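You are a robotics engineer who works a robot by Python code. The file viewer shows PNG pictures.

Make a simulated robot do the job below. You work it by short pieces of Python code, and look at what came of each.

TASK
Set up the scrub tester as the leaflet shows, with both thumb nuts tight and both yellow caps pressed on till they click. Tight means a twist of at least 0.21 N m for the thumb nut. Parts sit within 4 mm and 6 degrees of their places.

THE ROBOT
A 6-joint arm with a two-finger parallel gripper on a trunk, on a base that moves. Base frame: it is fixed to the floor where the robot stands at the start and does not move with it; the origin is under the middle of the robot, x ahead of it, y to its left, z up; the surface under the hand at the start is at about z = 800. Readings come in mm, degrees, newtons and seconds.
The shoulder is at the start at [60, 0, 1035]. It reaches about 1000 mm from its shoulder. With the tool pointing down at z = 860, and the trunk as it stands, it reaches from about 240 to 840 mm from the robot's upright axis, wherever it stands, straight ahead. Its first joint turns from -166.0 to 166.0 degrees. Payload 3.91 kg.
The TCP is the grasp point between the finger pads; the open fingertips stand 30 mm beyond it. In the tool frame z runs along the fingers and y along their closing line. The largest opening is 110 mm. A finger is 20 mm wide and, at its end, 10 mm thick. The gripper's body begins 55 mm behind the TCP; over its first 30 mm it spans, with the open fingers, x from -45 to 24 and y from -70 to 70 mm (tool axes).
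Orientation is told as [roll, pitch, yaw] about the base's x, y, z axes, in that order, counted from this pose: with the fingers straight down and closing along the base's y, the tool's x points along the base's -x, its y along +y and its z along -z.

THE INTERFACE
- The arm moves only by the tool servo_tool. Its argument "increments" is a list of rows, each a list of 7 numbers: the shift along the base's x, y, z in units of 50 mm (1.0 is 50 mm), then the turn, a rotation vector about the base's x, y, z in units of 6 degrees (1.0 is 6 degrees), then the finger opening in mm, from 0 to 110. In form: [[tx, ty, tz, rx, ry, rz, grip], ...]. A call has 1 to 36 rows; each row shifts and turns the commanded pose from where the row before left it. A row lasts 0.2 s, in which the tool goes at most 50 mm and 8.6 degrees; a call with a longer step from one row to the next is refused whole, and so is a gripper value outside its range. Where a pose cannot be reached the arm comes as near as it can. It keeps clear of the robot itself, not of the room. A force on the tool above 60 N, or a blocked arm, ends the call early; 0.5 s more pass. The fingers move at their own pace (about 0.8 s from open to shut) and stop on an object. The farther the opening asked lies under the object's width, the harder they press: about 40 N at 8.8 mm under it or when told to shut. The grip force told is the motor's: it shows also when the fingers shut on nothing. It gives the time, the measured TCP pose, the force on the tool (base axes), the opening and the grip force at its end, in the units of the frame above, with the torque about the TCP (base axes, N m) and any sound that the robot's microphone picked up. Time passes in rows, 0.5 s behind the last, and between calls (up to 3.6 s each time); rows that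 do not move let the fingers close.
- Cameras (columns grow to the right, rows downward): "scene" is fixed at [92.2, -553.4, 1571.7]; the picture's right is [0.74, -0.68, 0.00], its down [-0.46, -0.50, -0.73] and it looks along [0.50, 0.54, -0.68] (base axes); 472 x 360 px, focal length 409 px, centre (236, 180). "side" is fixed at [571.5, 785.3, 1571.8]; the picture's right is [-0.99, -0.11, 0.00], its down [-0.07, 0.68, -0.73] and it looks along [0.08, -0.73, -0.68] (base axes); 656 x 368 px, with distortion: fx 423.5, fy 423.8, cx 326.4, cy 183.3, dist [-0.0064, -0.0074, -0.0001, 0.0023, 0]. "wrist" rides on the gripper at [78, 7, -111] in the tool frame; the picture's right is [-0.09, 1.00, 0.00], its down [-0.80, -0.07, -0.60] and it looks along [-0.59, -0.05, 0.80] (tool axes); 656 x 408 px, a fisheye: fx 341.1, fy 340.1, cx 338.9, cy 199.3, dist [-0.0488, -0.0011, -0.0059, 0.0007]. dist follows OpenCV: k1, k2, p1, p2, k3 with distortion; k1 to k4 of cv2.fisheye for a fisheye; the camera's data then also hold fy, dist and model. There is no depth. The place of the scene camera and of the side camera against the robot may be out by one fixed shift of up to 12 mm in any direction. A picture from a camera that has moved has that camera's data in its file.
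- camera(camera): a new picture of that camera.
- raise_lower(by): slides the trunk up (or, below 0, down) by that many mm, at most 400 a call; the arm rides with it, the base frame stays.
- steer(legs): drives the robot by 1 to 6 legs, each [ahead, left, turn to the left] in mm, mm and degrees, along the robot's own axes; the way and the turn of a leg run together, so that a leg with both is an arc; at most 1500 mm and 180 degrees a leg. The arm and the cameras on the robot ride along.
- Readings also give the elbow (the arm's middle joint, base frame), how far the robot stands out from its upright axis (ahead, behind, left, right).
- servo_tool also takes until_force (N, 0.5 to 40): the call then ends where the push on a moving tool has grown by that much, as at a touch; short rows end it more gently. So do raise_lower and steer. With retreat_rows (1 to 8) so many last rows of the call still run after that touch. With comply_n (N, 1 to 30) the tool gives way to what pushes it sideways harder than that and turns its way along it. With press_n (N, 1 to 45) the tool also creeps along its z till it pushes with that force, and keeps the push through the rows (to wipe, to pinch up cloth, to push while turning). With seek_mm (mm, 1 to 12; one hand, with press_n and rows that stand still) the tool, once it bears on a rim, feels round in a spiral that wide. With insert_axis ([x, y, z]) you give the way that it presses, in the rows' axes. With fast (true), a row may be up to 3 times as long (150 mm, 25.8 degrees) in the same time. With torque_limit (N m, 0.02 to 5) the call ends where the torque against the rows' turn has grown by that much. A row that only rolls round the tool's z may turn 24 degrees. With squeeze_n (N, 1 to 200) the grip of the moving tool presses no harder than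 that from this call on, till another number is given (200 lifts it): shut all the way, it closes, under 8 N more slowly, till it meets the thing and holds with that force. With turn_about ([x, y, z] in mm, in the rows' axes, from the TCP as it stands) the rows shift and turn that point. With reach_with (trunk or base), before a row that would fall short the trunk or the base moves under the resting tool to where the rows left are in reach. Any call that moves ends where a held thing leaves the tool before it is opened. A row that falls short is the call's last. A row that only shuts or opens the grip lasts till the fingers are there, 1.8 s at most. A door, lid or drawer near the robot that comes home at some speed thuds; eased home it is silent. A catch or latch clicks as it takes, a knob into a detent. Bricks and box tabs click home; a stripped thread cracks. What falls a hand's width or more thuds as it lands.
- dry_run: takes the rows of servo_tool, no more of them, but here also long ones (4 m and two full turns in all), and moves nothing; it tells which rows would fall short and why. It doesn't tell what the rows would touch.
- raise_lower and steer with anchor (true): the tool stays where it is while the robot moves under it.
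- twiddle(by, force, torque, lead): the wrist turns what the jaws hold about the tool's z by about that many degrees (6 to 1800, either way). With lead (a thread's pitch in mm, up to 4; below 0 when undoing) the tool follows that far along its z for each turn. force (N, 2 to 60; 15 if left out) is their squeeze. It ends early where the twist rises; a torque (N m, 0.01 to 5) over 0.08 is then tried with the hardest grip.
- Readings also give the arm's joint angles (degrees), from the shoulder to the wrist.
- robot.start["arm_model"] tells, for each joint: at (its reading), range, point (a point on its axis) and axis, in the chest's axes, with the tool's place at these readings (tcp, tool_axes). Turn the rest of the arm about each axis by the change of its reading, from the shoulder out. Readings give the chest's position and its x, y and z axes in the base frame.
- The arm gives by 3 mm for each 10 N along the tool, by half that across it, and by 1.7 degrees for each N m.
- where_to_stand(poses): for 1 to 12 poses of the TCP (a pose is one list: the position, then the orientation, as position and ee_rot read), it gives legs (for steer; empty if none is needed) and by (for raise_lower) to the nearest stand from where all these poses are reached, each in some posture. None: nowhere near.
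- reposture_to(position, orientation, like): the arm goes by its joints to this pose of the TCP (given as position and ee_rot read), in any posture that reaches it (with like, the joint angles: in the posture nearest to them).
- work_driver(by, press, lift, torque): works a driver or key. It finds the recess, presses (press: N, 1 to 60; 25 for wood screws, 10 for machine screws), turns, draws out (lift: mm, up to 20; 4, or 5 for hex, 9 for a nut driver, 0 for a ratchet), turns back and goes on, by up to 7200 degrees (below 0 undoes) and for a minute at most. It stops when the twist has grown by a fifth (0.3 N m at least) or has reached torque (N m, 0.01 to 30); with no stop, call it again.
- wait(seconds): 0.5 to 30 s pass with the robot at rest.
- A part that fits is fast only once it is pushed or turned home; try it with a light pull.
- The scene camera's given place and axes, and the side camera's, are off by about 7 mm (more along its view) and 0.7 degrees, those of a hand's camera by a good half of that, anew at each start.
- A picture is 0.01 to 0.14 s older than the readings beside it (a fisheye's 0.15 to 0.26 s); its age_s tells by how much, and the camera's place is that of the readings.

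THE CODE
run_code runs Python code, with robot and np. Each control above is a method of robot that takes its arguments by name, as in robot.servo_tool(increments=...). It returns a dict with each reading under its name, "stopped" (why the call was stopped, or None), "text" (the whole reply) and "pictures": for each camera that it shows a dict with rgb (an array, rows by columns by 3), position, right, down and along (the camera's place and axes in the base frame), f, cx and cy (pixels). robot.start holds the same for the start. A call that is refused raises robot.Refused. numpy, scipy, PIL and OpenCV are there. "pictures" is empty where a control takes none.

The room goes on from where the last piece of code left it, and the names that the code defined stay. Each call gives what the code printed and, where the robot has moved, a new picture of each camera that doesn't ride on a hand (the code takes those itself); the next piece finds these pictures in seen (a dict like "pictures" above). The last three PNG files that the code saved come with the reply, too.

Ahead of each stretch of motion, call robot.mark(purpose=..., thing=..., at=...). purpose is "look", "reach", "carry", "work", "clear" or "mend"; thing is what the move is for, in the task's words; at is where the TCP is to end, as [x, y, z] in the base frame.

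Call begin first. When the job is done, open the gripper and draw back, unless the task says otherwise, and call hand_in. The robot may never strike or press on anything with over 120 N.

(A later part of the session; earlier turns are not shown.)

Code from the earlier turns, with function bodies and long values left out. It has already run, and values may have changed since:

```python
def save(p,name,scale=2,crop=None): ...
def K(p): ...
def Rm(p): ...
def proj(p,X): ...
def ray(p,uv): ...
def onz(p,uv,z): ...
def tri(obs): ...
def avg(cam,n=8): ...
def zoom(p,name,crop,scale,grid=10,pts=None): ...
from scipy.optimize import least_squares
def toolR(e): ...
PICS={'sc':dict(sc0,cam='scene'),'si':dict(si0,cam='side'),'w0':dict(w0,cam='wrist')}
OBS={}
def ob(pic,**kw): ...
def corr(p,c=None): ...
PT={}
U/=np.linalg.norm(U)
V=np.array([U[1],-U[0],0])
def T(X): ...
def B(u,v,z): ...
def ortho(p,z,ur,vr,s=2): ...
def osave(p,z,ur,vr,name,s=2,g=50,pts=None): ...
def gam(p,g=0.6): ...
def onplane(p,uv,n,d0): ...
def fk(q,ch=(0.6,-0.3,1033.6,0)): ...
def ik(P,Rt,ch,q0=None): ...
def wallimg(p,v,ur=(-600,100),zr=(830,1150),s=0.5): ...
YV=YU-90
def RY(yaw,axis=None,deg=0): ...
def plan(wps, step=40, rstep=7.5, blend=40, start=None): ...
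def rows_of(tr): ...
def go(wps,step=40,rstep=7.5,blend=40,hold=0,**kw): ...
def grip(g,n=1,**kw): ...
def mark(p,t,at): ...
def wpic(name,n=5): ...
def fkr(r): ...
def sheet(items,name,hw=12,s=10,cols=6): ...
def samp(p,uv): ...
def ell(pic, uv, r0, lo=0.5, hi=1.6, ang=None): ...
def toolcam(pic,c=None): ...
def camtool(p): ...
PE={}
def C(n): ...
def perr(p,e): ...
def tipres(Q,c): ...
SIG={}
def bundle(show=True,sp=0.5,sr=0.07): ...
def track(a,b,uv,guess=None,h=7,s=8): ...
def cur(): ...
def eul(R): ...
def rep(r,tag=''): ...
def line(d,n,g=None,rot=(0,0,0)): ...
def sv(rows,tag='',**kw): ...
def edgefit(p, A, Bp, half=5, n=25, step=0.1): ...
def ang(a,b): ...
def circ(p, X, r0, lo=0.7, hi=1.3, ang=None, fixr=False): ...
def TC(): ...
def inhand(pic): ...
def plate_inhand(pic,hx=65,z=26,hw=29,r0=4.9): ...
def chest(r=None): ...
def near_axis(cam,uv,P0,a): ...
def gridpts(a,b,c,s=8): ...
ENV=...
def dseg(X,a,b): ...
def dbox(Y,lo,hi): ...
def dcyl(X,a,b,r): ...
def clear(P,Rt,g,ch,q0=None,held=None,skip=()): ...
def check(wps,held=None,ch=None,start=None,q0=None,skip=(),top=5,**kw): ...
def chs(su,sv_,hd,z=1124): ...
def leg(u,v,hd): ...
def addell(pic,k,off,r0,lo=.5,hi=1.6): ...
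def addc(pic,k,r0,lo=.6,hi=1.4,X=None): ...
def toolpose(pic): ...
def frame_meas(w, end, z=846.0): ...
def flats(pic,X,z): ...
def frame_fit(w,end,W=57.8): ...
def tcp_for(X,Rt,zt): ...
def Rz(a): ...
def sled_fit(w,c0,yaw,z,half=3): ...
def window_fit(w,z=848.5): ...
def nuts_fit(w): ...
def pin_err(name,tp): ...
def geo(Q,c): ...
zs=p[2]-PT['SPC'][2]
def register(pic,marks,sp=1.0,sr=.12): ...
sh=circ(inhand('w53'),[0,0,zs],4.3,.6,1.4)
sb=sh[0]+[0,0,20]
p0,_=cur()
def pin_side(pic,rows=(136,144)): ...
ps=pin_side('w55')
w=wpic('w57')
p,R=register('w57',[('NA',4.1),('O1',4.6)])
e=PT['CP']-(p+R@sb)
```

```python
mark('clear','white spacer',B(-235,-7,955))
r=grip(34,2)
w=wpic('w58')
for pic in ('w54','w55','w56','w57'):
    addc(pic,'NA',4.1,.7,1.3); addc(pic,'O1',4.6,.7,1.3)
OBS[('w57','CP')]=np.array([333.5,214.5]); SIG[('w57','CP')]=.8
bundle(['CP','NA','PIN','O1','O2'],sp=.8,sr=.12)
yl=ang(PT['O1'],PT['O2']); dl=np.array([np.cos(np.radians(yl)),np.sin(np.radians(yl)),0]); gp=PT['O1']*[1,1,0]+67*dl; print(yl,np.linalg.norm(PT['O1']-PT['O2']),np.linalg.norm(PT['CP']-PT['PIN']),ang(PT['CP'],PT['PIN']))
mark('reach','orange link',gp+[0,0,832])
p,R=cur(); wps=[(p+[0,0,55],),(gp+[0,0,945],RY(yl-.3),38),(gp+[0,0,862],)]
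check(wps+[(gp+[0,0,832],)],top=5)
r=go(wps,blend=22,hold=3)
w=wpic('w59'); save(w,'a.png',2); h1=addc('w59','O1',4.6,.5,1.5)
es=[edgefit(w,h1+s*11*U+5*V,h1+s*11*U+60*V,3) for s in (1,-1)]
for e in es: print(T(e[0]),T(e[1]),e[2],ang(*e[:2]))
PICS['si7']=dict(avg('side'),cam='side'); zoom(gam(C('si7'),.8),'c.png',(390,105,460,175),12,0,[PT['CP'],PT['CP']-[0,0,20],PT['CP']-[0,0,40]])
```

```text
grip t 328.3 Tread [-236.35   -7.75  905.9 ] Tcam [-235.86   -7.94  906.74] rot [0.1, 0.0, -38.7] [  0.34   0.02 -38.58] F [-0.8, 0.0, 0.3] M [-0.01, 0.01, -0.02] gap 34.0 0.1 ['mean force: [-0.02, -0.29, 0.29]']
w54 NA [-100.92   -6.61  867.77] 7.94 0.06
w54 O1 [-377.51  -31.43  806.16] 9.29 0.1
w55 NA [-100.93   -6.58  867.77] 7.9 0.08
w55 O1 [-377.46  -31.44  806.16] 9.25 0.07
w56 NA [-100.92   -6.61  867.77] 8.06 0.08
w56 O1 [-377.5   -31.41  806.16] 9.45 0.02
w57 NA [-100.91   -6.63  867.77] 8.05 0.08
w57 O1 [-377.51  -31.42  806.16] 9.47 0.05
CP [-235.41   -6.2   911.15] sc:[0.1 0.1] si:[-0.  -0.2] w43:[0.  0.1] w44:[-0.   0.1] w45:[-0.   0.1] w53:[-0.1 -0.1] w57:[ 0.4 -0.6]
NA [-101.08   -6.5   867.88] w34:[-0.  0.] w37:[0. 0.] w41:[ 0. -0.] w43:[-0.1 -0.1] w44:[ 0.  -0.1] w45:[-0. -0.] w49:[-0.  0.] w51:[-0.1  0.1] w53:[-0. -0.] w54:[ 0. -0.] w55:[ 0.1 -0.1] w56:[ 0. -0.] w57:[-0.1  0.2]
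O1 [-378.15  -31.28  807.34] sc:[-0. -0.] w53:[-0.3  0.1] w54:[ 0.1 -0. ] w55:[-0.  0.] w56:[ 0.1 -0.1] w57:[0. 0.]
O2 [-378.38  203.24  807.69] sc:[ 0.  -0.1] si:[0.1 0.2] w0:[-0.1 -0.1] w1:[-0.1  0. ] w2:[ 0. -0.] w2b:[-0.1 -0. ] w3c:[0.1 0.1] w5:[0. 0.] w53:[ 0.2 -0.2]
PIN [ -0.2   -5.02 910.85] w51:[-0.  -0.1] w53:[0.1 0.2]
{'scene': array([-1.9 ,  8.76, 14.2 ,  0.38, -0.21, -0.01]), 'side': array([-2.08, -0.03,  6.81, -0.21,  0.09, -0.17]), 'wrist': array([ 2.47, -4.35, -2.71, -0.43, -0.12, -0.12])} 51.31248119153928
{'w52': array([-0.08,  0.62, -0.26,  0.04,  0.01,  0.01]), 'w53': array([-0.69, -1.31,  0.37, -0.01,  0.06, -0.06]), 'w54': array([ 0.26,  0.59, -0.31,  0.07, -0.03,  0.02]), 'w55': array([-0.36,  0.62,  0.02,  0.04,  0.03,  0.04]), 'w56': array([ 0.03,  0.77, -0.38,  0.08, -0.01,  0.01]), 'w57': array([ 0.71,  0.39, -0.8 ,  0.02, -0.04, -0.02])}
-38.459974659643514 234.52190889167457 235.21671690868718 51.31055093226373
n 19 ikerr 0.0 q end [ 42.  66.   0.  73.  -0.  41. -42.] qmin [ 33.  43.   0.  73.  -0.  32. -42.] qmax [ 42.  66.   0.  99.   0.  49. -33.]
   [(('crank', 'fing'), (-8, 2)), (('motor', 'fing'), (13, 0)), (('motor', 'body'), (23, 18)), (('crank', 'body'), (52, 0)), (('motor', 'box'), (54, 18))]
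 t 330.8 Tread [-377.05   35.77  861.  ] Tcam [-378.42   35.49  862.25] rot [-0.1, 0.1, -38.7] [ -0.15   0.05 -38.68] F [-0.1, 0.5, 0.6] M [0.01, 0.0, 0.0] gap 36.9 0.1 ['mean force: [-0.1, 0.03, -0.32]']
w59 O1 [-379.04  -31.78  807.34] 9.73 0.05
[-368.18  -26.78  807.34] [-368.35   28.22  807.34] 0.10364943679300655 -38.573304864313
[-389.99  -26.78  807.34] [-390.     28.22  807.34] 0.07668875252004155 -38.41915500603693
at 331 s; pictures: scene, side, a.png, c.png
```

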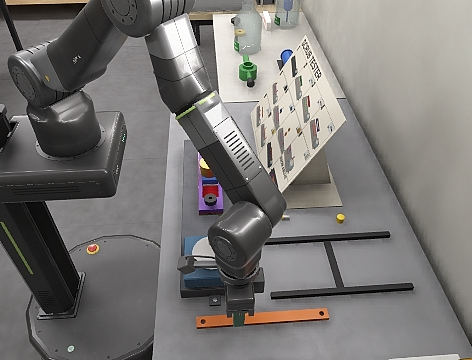

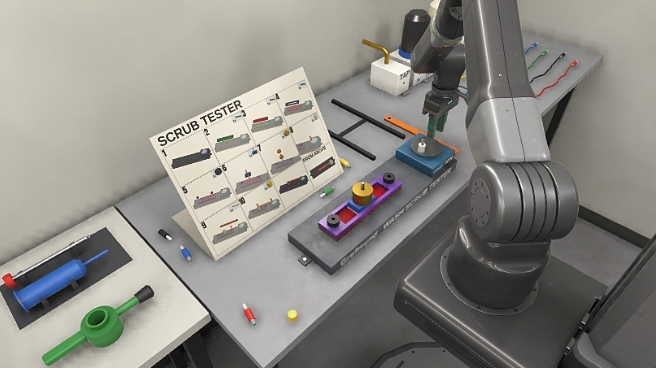

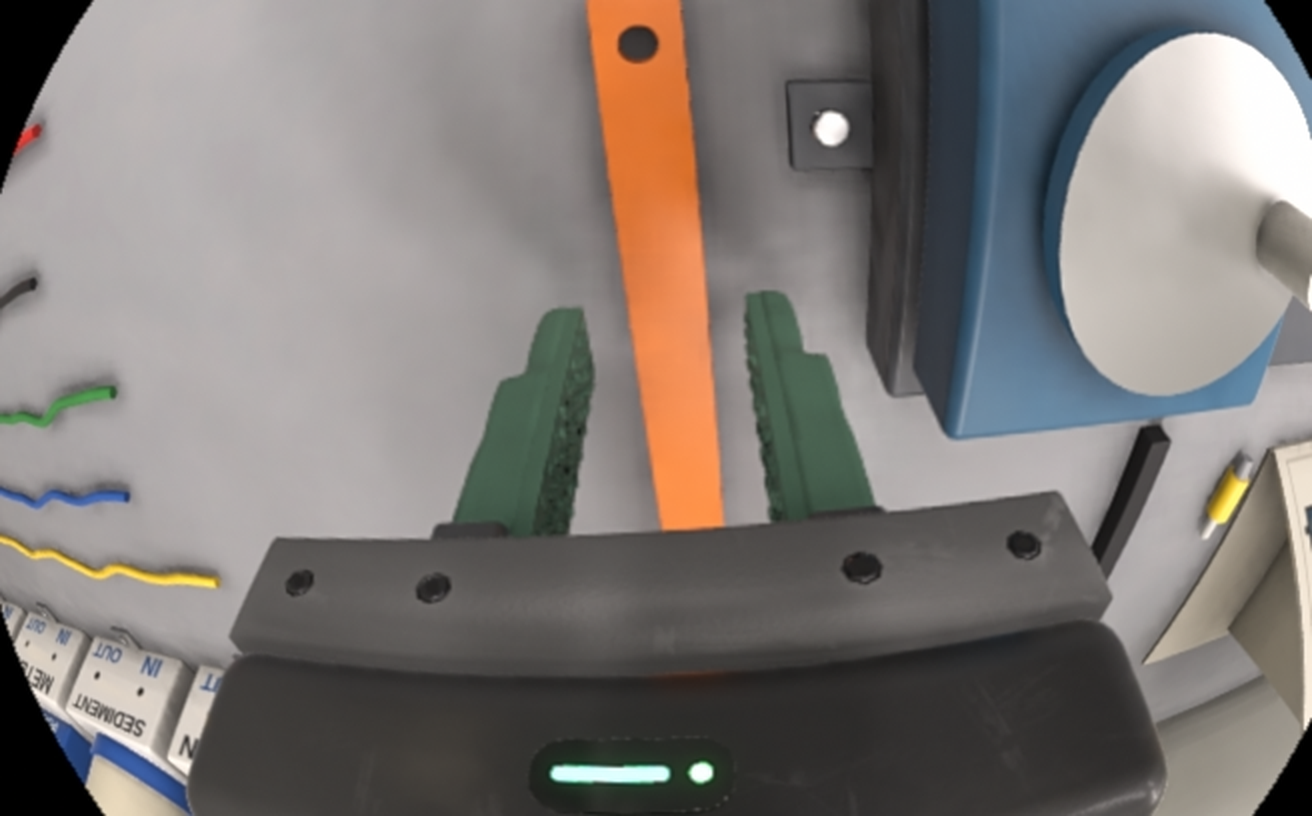

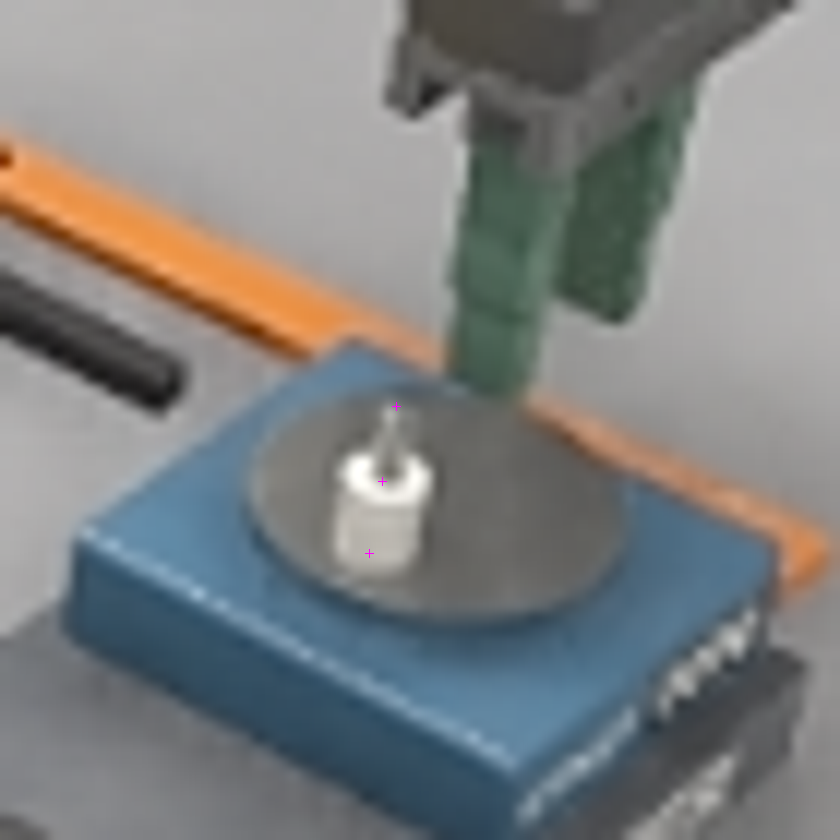

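```python
gp=h1*[1,1,0]+67*dl+[0,0,838]
r=go([(gp,None,34)],step=14)
p,R=cur(); r=sv(line([0,0,831.5-p[2]],4),until_force=3)
r=grip(12)
assert r['finger_gap']>18
p,R=cur(); zl=p[2]-807
def link_inhand(pic,z):
    q=inhand(pic); h=circ(q,[67,0,z],4.8,.5,1.5); h=circ(q,h[0],4.8,.8,1.2); pts=[]
    for a,b in [(76,15),(-25,-56)]:
        e1=edgefit(q,[a,11,z],[b,11,z],2.2); e2=edgefit(q,[a,-11,z],[b,-11,z],2.2)
        pts+=[(e1[i][0],(e1[i][1]+e2[i][1])/2,e1[i][1]-e2[i][1],max(e1[2],e2[2])) for i in (0,1)]
    pts=np.array(pts); print('hole',h[0],round(h[1],2)); print(pts.T); return h[0],-np.degrees(np.polyfit(pts[:,0],pts[:,1],1)[0])
mark('carry','orange link',B(-168,-6,922))
LINK=((-181,-11,22),(80,11,33)); Rt=RY(51.0); tg=PT['CP']-Rt@np.array([67,-.3,zl+7])+[0,0,7]
wps=[(p+[0,0,125],),(B(-215,0,985),RY(40)),(tg+[0,0,25],Rt),(tg,)]
check(wps,LINK,top=6)
r=go(wps,step=36,hold=3); print(r['joint angles'])
w=wpic('w60'); save(w,'a.png',2); hole,dy=link_inhand('w60',zl); p,R=cur(); print('link yaw',eul(R)[2]+dy)
c=circ(w,PT['CP'],3.1,.6,1.4); print('pin',T(c[0]),c[1:],'hole',T(p+R@hole))
zoom(w,'b.png',(285,0,350,55),12,0,[c[0]])
PICS['si7']=dict(avg('side'),cam='side'); zoom(gam(C('si7'),.8),'c.png',(335,155,405,215),14,0,[PT['PIN'],PT['PIN']+[0,0,14]])
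```

```text
t 332.1 Tread [-379.9    36.37  836.4 ] Tcam [-379.16   36.34  838.01] rot [0.0, 0.2, -38.7] [ -0.13   0.   -38.65] F [-0.2, 0.5, 0.6] M [-0.01, 0.02, 0.02] gap 33.9 0.1 []
 t 333.2 Tread [-379.86   35.45  830.6 ] Tcam [-380.05   36.03  832.37] rot [0.0, 0.2, -38.7] [ -0.1    0.1  -38.63] F [-0.5, -0.3, 1.1] M [-0.01, 0.01, 0.06] gap 33.9 0.0 []
grip t 333.9 Tread [-379.99   36.57  829.1 ] Tcam [-380.09   36.96  830.93] rot [-0.1, 0.1, -38.6] [  0.     0.2  -38.61] F [-0.1, 1.0, -0.3] M [-0.02, 0.01, -0.03] gap 21.1 37.5 ['mean force: [-0.34, 0.32, 0.81]']
n 34 ikerr 0.0 q end [  24.   40.    0.  106.   -0.   33. -113.] qmin [  24.   37.    0.   73.   -0.   33. -114.] qmax [ 42.  66.   0. 106.  -0.  52. -42.]
   [(('crank', 'held'), (6, 33)), (('sledpin', 'held'), (8, 33)), (('motor', 'body'), (22, 0)), (('crank', 'fing'), (37, 22)), (('motor', 'fing'), (40, 0)), (('motor', 'held'), (49, 4))]
 t 338.2 Tread [-167.23   -5.88  948.2 ] Tcam [-167.88   -6.72  949.86] rot [-0.4, -0.4, 50.9] [-0.4  -0.45 50.95] F [0.6, -1.2, -1.7] M [-0.07, 0.07, 0.01] gap 21.1 38.0 ['mean force: [0.07, -0.05, -1.77]']
[24.4, 40.2, 0.0, 106.6, 1.1, 33.0, -114.7]
hole [68.71 -0.15 23.93] 8.68
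[[ 76.    15.   -25.   -56.  ]
 [ -0.31  -0.12   0.2    0.39]
 [ 21.68  21.92  21.57  22.1 ]
 [  0.12   0.12   0.14   0.14]]
link yaw 51.25795314371352
pin [-236.58   -7.17  911.15] (np.float64(5.768646200058106), np.float64(0.02718207866351774)) hole [-236.41   -7.18  925.4 ]
at 338 s; pictures: scene, side, a.png, b.png, c.png
```

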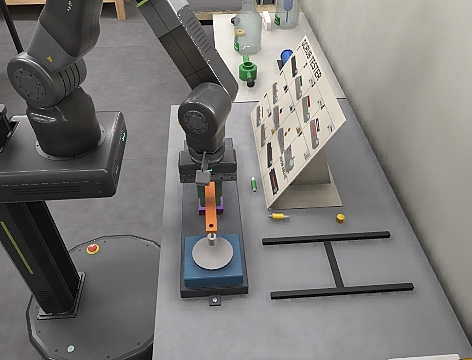

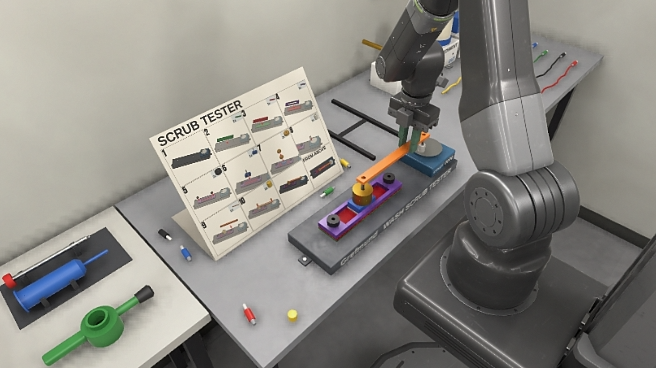

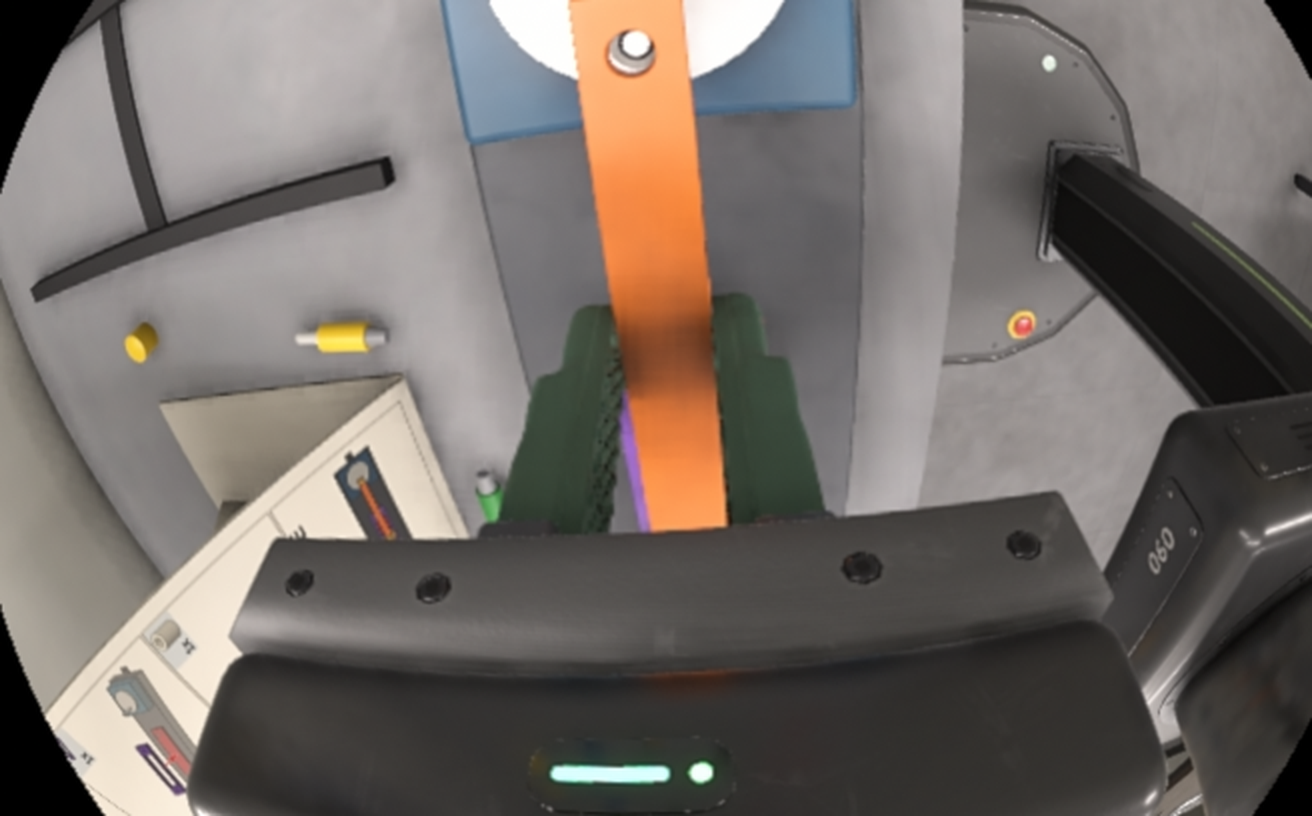

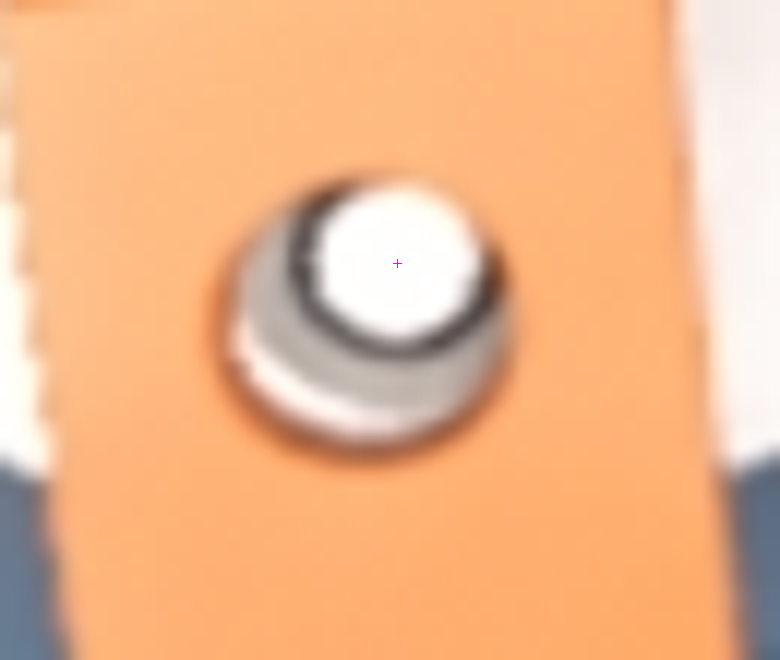

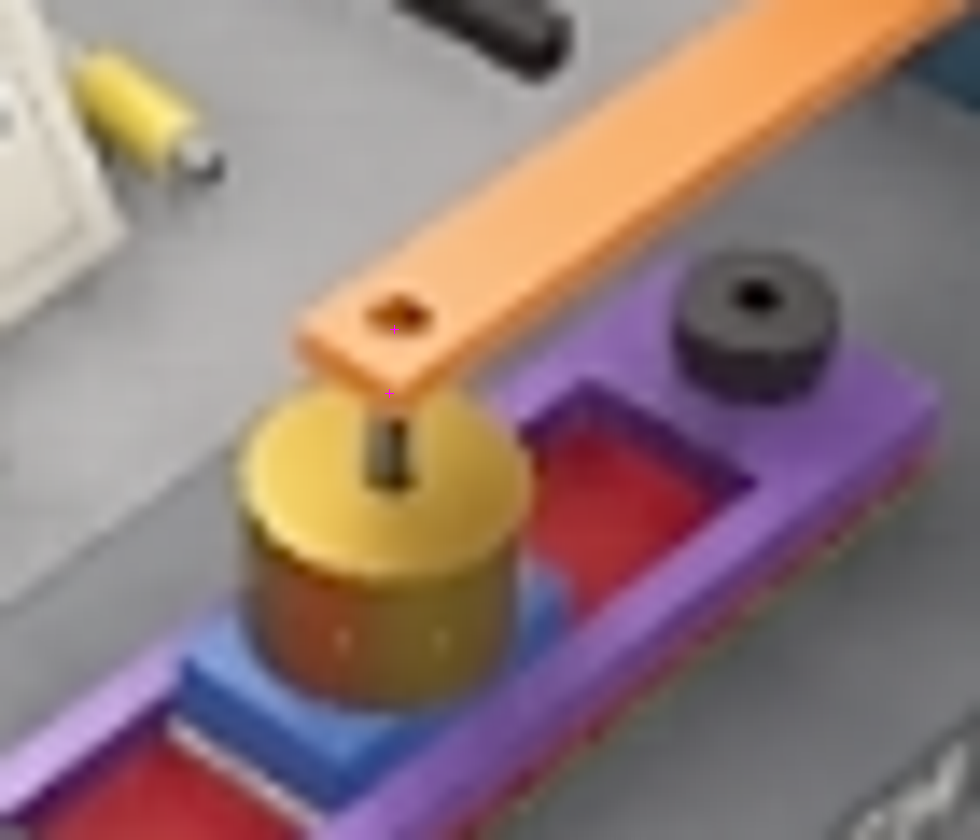

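```python
for a,b in [(B(-185,-76.5,829),B(-60,-76.5,829)),(B(-185,62,829),B(-90,62,829))]:
    e=edgefit(w,a,b,4,40); print(T(e[0]),T(e[1]),e[2],ang(*e[:2]))
r=sv(line([0,0,-4],2)+line([0,0,-14],9)+line([0,0,-14],6),until_force=3.5)
r=rep(robot.wait(seconds=0.5))
w=wpic('w61'); save(w,'a.png',2); link_inhand('w61',zl)
PICS['si7']=dict(avg('side'),cam='side'); zoom(gam(C('si7'),.8),'c.png',(335,125,445,215),11,0,[PT['PIN']])
```

```text
[-185.    -76.57  829.  ] [-60.   -76.54 829.  ] 0.22384986285881858 51.583709921843095
[-185.     62.48  829.  ] [-90.    62.61 829.  ] 0.14115618529311152 51.515786687599196
 t 341.8 Tread [-168.01   -6.54  923.1 ] Tcam [-166.32   -6.49  924.43] rot [-0.5, -0.5, 50.9] [-0.37 -0.43 50.93] F [-0.1, 0.7, -1.3] M [-0.11, 0.07, 0.02] gap 21.1 37.4 ["stopped in row 16: the force on the tool changed by as much as was asked; the commanded pose now lies on the row's line, as far along as the tool got"]
 t 342.4 Tread [-168.09   -6.48  923.1 ] Tcam [-166.33   -6.5   924.42] rot [-0.5, -0.5, 50.9] [-0.37 -0.42 50.94] F [-0.3, 0.4, -1.9] M [-0.04, 0.09, 0.02] gap 21.1 37.5 ['mean force: [0.0, 0.35, -0.63]']
hole [68.68  0.15 23.93] 9.57
[[ 76.    15.   -25.   -56.  ]
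 [ -0.23  -0.09   0.09   0.42]
 [ 21.75  21.91  21.75  22.  ]
 [  0.12   0.12   0.13   0.13]]
at 342 s; pictures: scene, side, a.png, c.png
```

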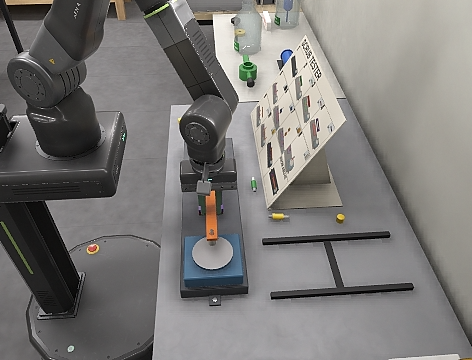

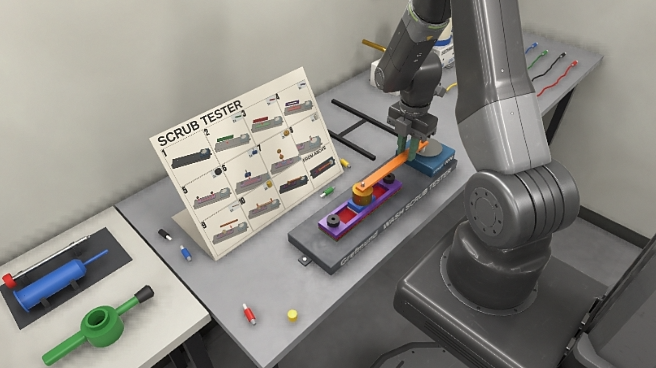

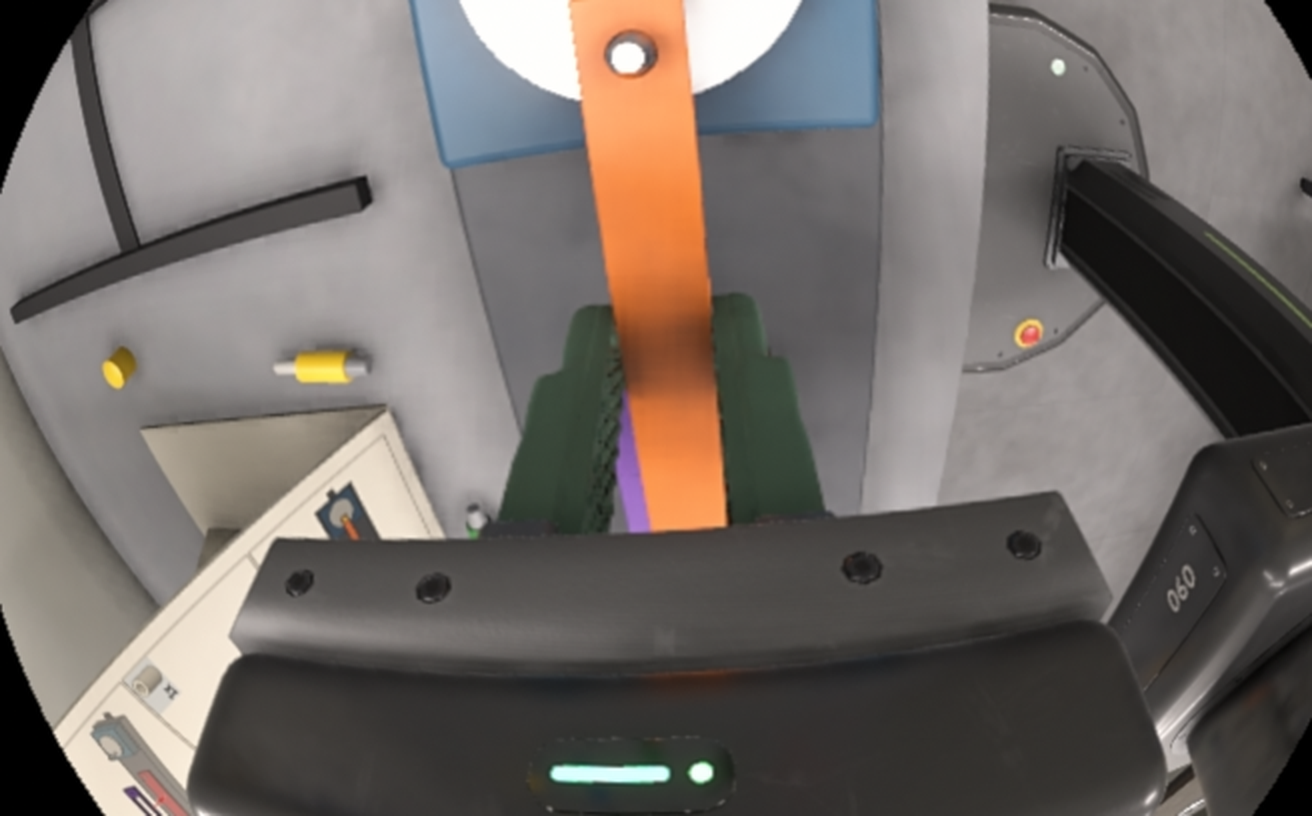

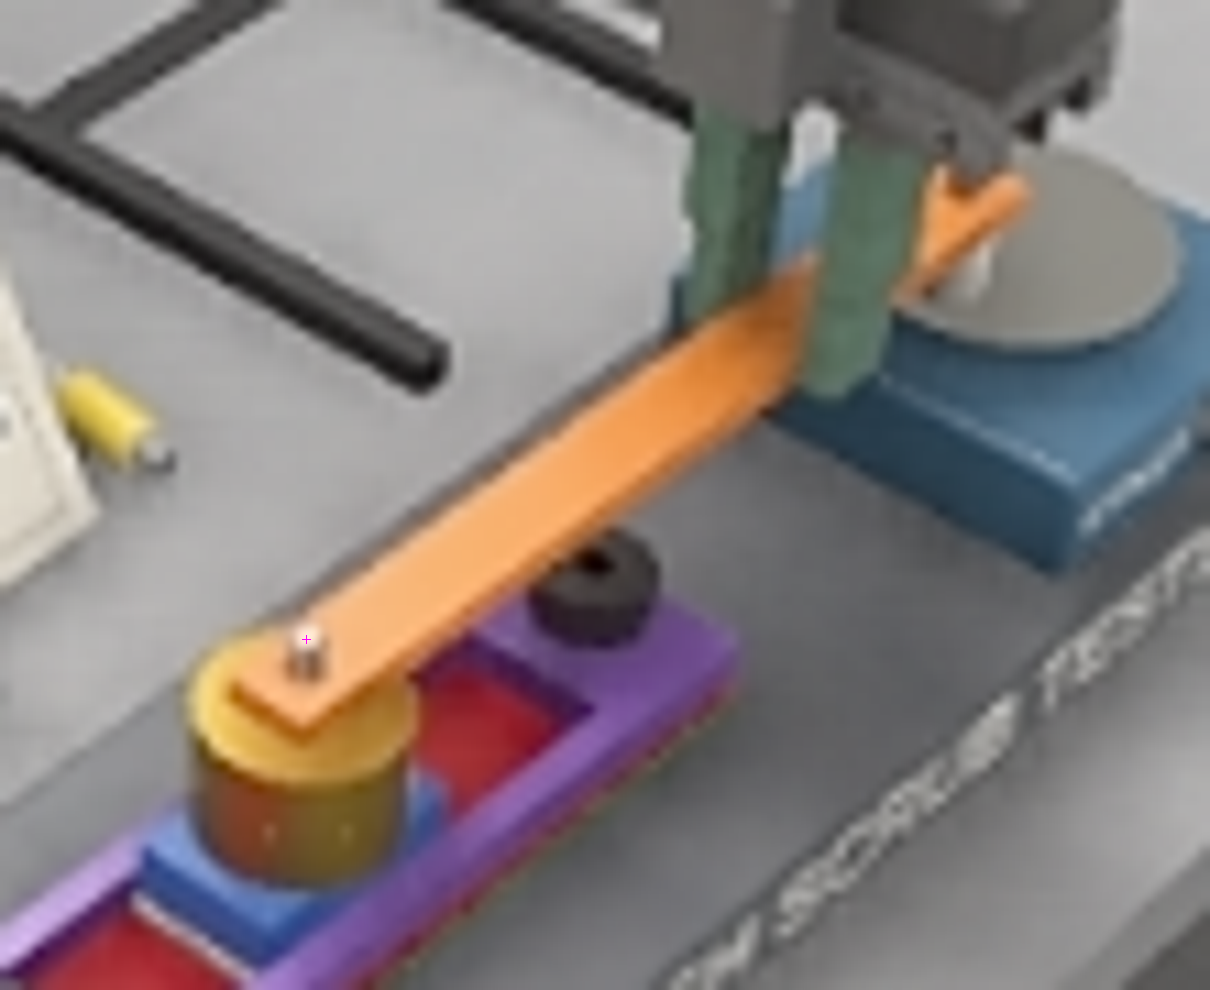

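```python
mark('clear','orange link',B(-166,-6,965))
r=grip(36,2)
w=wpic('w62'); addc('w62','CP',3.0,.7,1.25); addc('w62','capA',9,.8,1.2); addc('w60','CP',3.0,.7,1.25); addc('w60','capA',9,.8,1.2)
ENV['link']=gridpts((-248,-17,899),(12,-17,899),(-248,5,899),6)
mark('reach','yellow cap',PT['capB']+[0,0,18])
p,R=cur(); wps=[(p+[0,0,45],),(B(40,-55,975),RY(5),34),(B(290,-89,920),RY(YV),32),(PT['capB']*[1,1,0]+[0,0,856],)]
check(wps+[(PT['capB']*[1,1,0]+[0,0,833],)],top=4)
r=go(wps,blend=25,hold=3); print(r['joint angles'])
w=wpic('w63'); save(w,'a.png',2); cB=addc('w63','capB',9,.8,1.2)
PICS['si7']=dict(avg('side'),cam='side'); zoom(gam(C('si7'),.8),'c.png',(335,125,445,215),11,0,[PT['PIN'],PT['CP']])
PICS['sc7']=dict(avg('scene'),cam='scene'); zoom(gam(C('sc7'),.8),'b.png',(170,135,260,275),8,0,[PT['PIN'],PT['CP']])
```

```text
grip t 343.4 Tread [-168.27   -6.71  922.8 ] Tcam [-166.6    -6.68  924.17] rot [-0.5, -0.5, 50.9] [-0.32 -0.46 50.93] F [-0.1, 0.3, -0.3] M [-0.01, -0.01, 0.02] gap 36.0 0.0 ['mean force: [-0.4, 0.13, -0.37]']
w62 CP [-235.85   -7.34  911.15] 5.89 0.04
w62 capA [-136.11  303.91  814.74] 18.47 0.23
w60 CP [-236.58   -7.17  911.15] 5.77 0.03
w60 capA [-136.74  305.41  814.74] 18.18 0.09
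n 35 ikerr 0.0 q end [-55.  57.   0. 113.   0.  10.  55.] qmin [ -55.   29.    0.  107.    0.   10. -115.] qmax [ 24.  57.   0. 126.   1.  35.  55.]
   [(('link', 'fing'), (-5, 0)), (('sledpin', 'fing'), (38, 13)), (('motor', 'fing'), (41, 0)), (('nutA', 'fing'), (49, 0))]
 t 348.0 Tread [300.57 -91.37 855.1 ] Tcam [301.46 -91.52 857.28] rot [0.1, 0.0, -38.3] [ -0.01   0.02 -38.25] F [-0.4, 0.0, 0.5] M [-0.03, 0.02, -0.01] gap 33.1 0.0 ['mean force: [0.04, -0.12, -0.21]']
[-55.2, 52.6, 0.0, 114.4, 0.1, 12.8, 54.9]
w63 capB [302.63 -89.17 814.64] 18.25 0.08
at 348 s; pictures: scene, side, a.png, c.png, b.png
```

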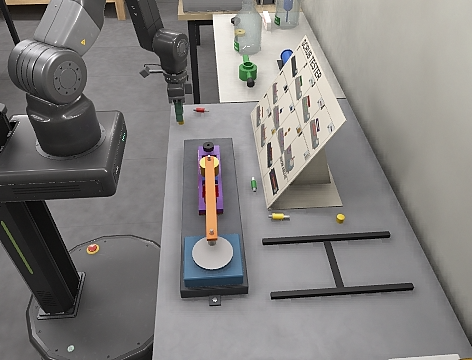

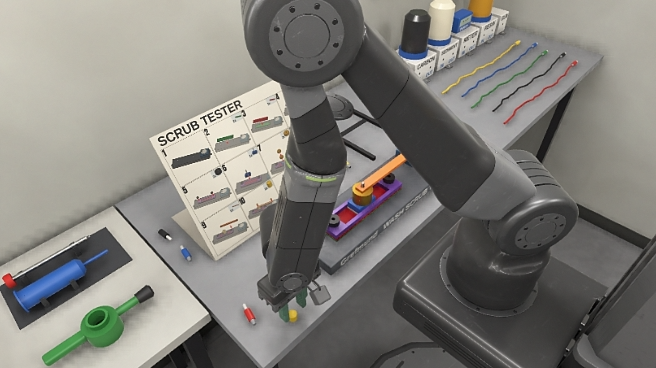

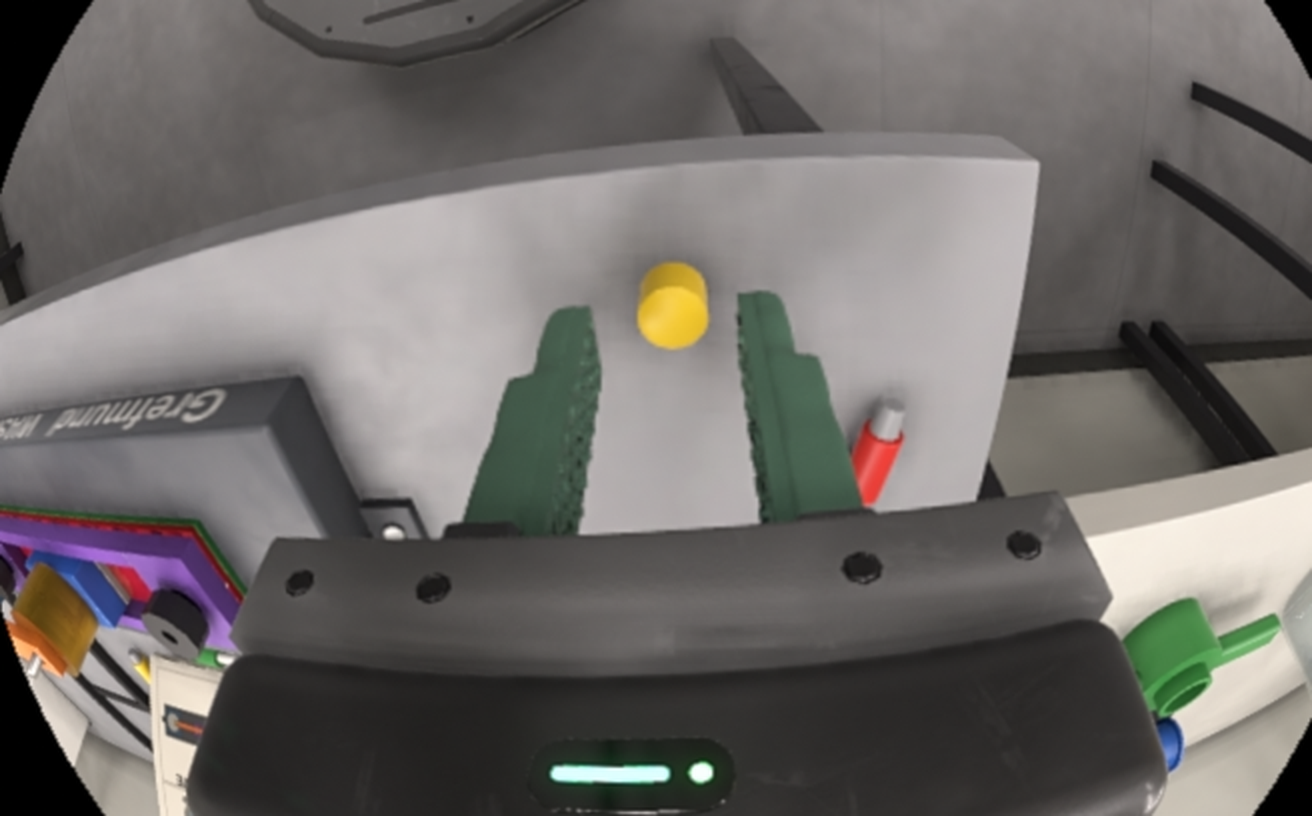

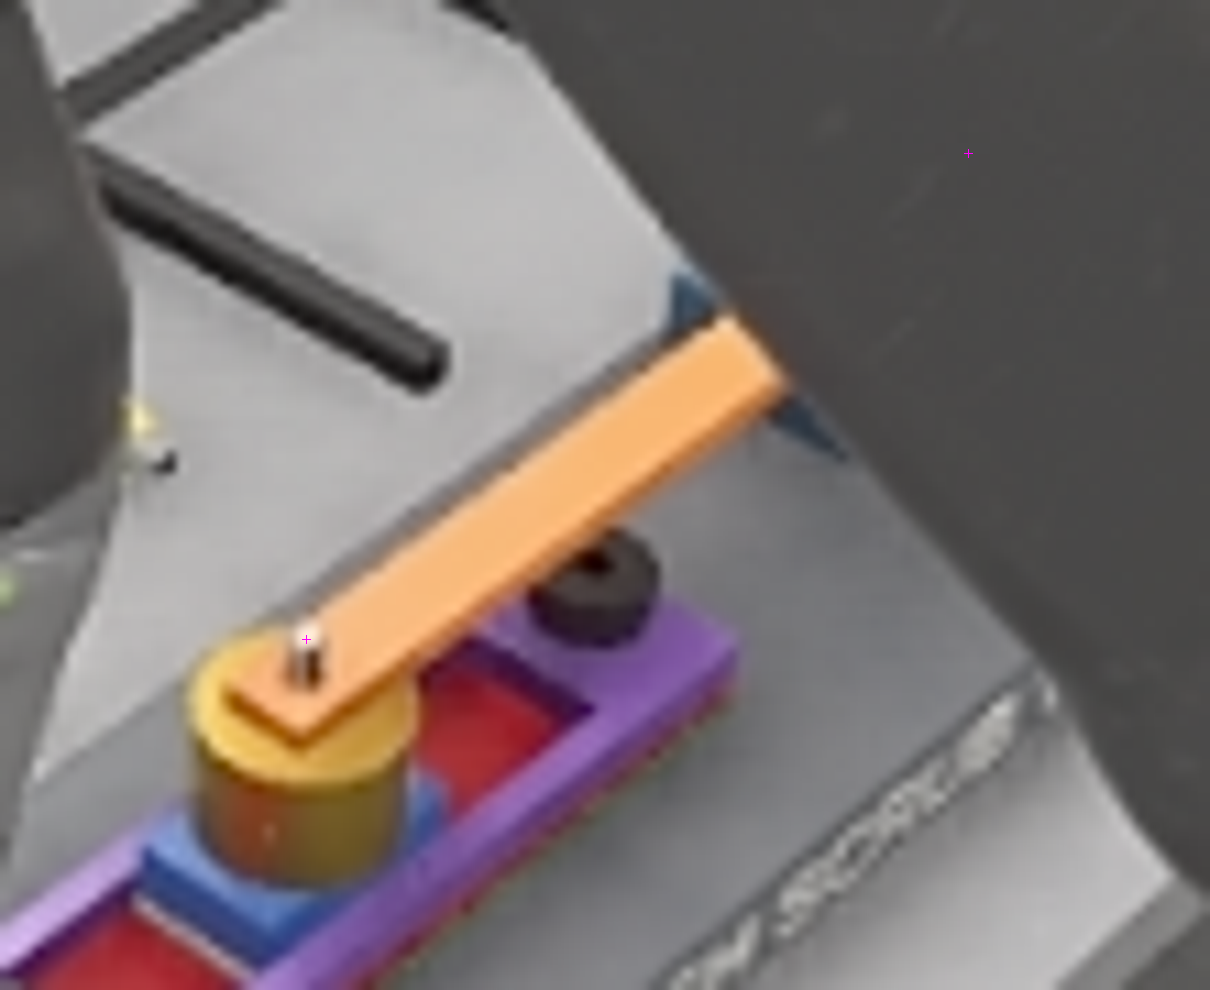

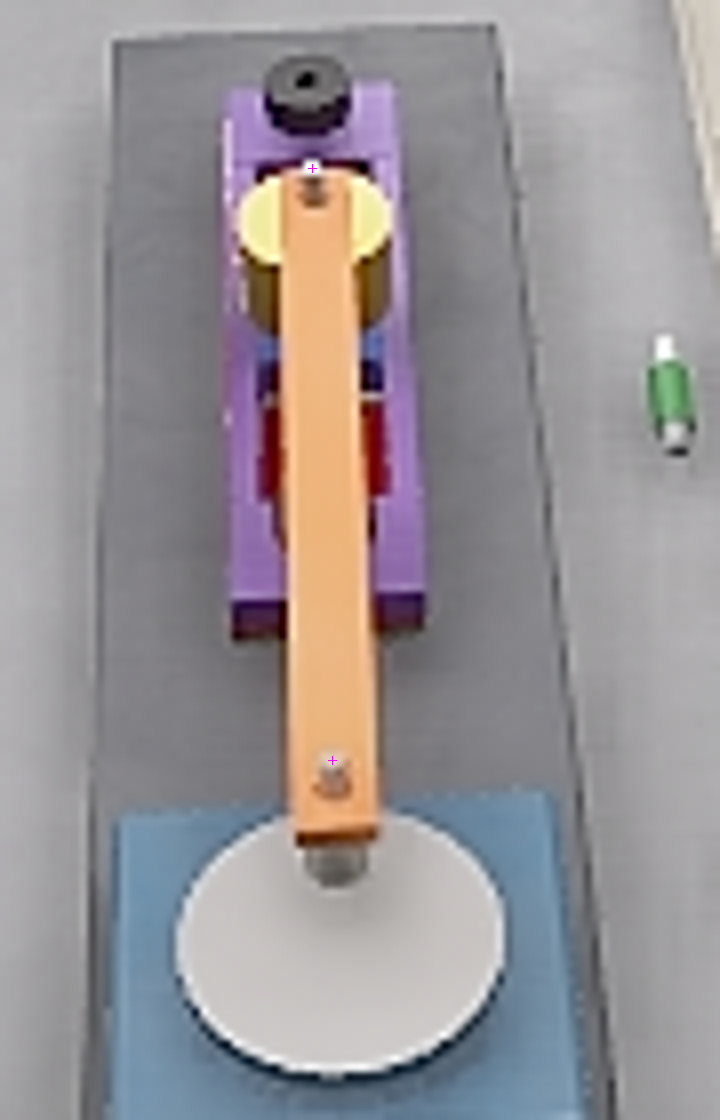

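```python
cB=circ(w,cB*[1,1,0]+[0,0,815.3],9,.8,1.2)[0]
gp=cB*[1,1,0]+[0,0,833]
r=go([(gp,RY(YV),30)],step=14,hold=1)
r=grip(0)
assert r['finger_gap']>14
p,R=cur(); zc=p[2]-815
mark('carry','yellow cap',PT['PIN']+[0,0,33])
tg=PT['PIN']+[0,0,zc+15+26]+4*V
CAPB=((-9,-9,17),(9,9,34)); wps=[(p+[0,0,80],),(B(130,-35,965),),(tg,RY(YV))]
check(wps,CAPB,top=3)
r=go(wps,hold=3)
w=wpic('w64'); save(w,'a.png',2); ch_=circ(inhand('w64'),[0,0,zc],9,.8,1.2); print(ch_)
addc('w64','PIN',3,.6,1.4); addc('w64','NB',4.1,.5,1.5); print(circ(w,PT['NA'],4.1,.5,1.5))
zoom(w,'b.png',(290,90,380,210),9,10,[PT['PIN']])
```

```text
t 349.1 Tread [300.46 -88.6  830.7 ] Tcam [300.87 -88.37 830.83] rot [0.0, 0.1, -38.3] [ -0.02   0.13 -38.28] F [0.4, 1.0, 0.5] M [0.0, -0.01, 0.02] gap 30.2 0.0 []
grip t 350.1 Tread [300.23 -88.42 831.1 ] Tcam [300.65 -89.53 831.99] rot [0.0, 0.1, -38.3] [ -0.04   0.01 -38.28] F [0.0, 0.3, 0.0] M [0.01, 0.03, 0.04] gap 16.5 39.8 ['mean force: [-0.25, 0.08, 0.08]']
n 23 ikerr 0.0 q end [ -2.  34.   0. 115.   0.  31.   1.] qmin [-55.  32.   0. 113.  -0.  10.   1.] qmax [ -2.  57.   0. 121.   0.  31.  55.]
   [(('sledpin', 'held'), (27, 22)), (('sledpin', 'fing'), (31, 22)), (('link', 'held'), (35, 20))]
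 t 353.8 Tread [ -0.36   1.96 967.  ] Tcam [ -0.13   1.01 968.85] rot [0.0, 0.2, -38.8] [ -0.17   0.2  -38.76] F [-0.9, 0.2, -0.2] M [0.01, 0.0, -0.03] gap 16.5 40.1 ['mean force: [-0.05, 0.09, 0.12]']
(array([ 1.72,  0.09, 16.99]), np.float64(17.893536660079135), np.float64(0.13013660385040993))
w64 PIN [  0.29  -5.23 910.85] 6.05 0.15
w64 NB [ 98.26  -6.81 867.96] 7.95 0.11
(array([504.81, -16.56, 867.88]), np.float64(4.324107683755873), np.float64(0.3822221514318338))
at 354 s; pictures: scene, side, a.png, b.png
```

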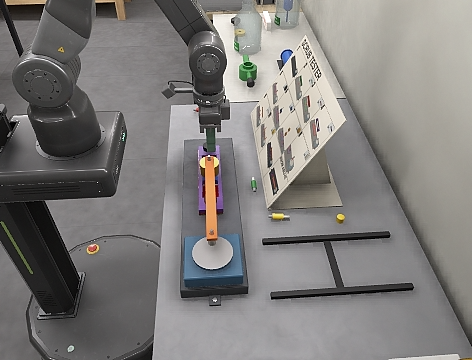

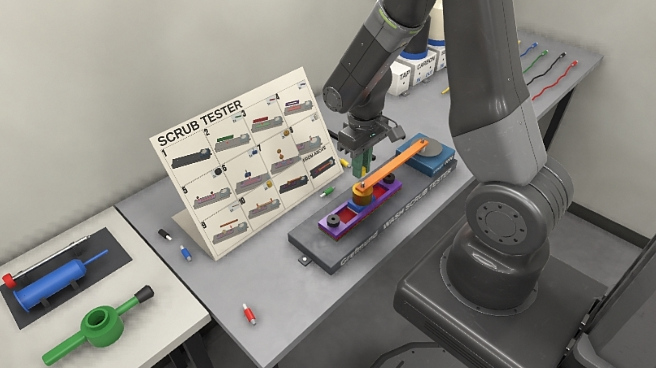

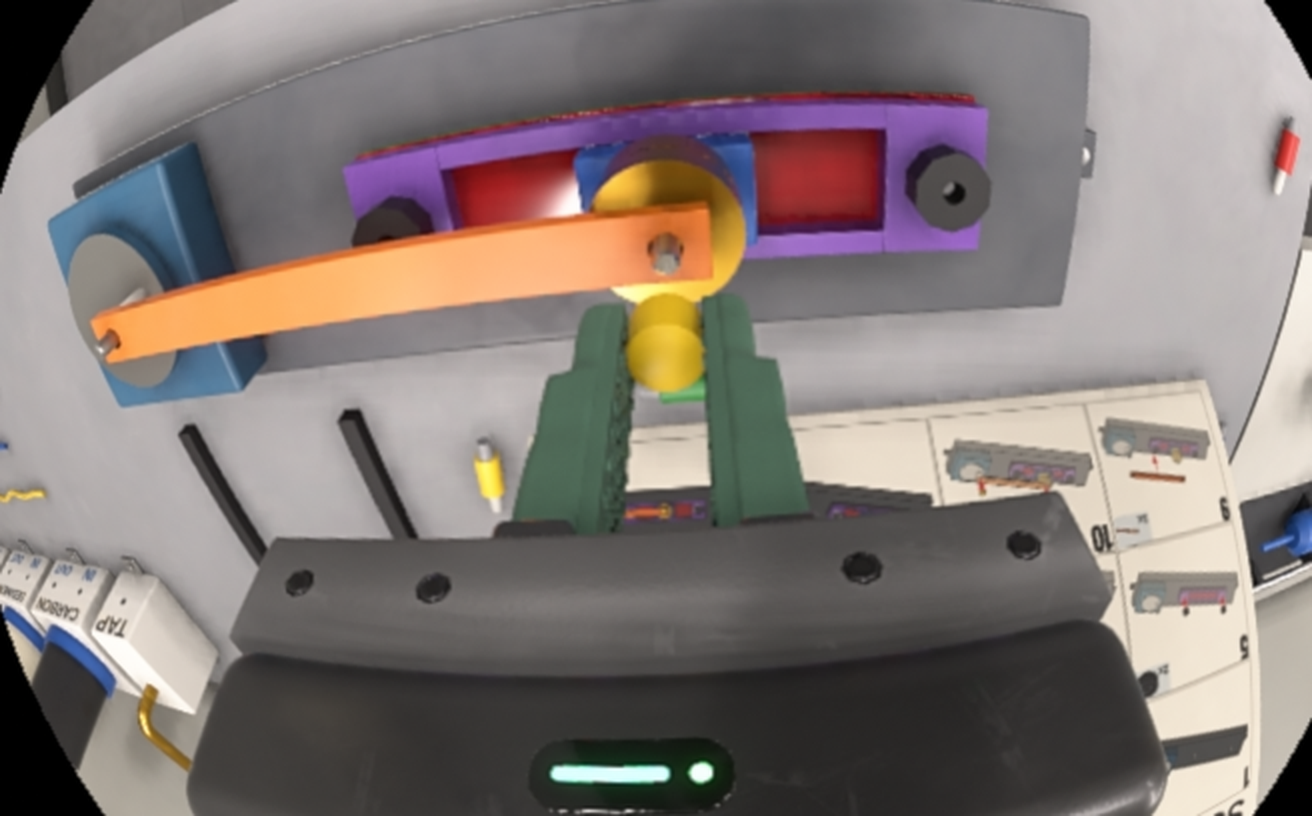

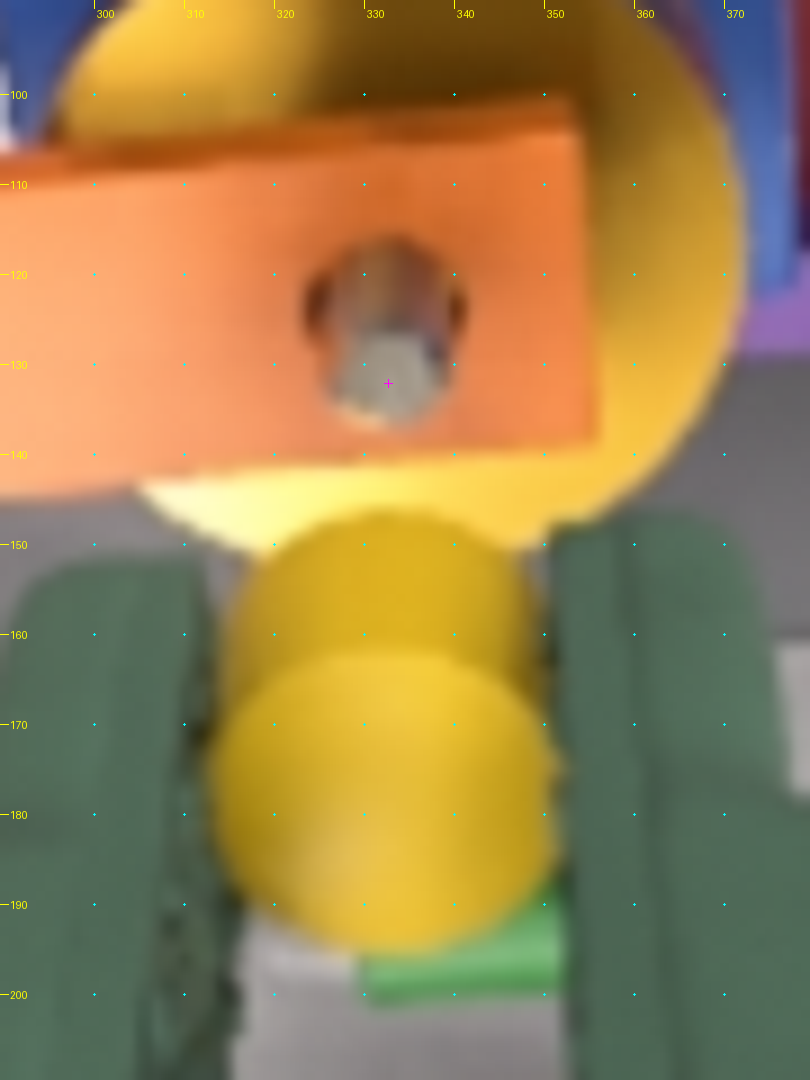

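```python
w=wpic('w65'); save(w,'a.png',2)
p,R=cur(); print(T(p),eul(R)); print(ch_,zc)
print(T(PT['PIN']),T(PT['CP']),T(PT['NB']) if 'NB' in PT else list(PT))
c=circ(w,PT['PIN'],3,.6,1.6); print(T(c[0]),c[1:])
print(list(PT))
print(proj(w,PT['PIN']))
```

```text
[ -0.13   1.01 968.85] [ -0.17   0.2  -38.76]
(array([ 1.72,  0.09, 16.99]), np.float64(17.893536660079135), np.float64(0.13013660385040993)) 16.986456740945073
[ -0.2   -5.02 910.85] [-235.41   -6.2   911.15] [ 98.86  -6.54 867.96]
[  0.26  -5.23 910.85] (np.float64(6.013798572510708), np.float64(0.12011111778800077))
['CP', 'CPb', 'G1', 'G2', 'Gc1', 'Gc2', 'Gc3', 'Gc4', 'N1', 'N2', 'O2', 'R1', 'SA', 'SAb', 'SB', 'SBb', 'SP', 'SPC', 'TC', 'W1', 'W2', 'capA', 'capB', 'LC', 'tap', 'scr', 'NA', 'NB', 'O1', 'PIN']
[[332.68 132.12]]
at 354 s; pictures: a.png
```

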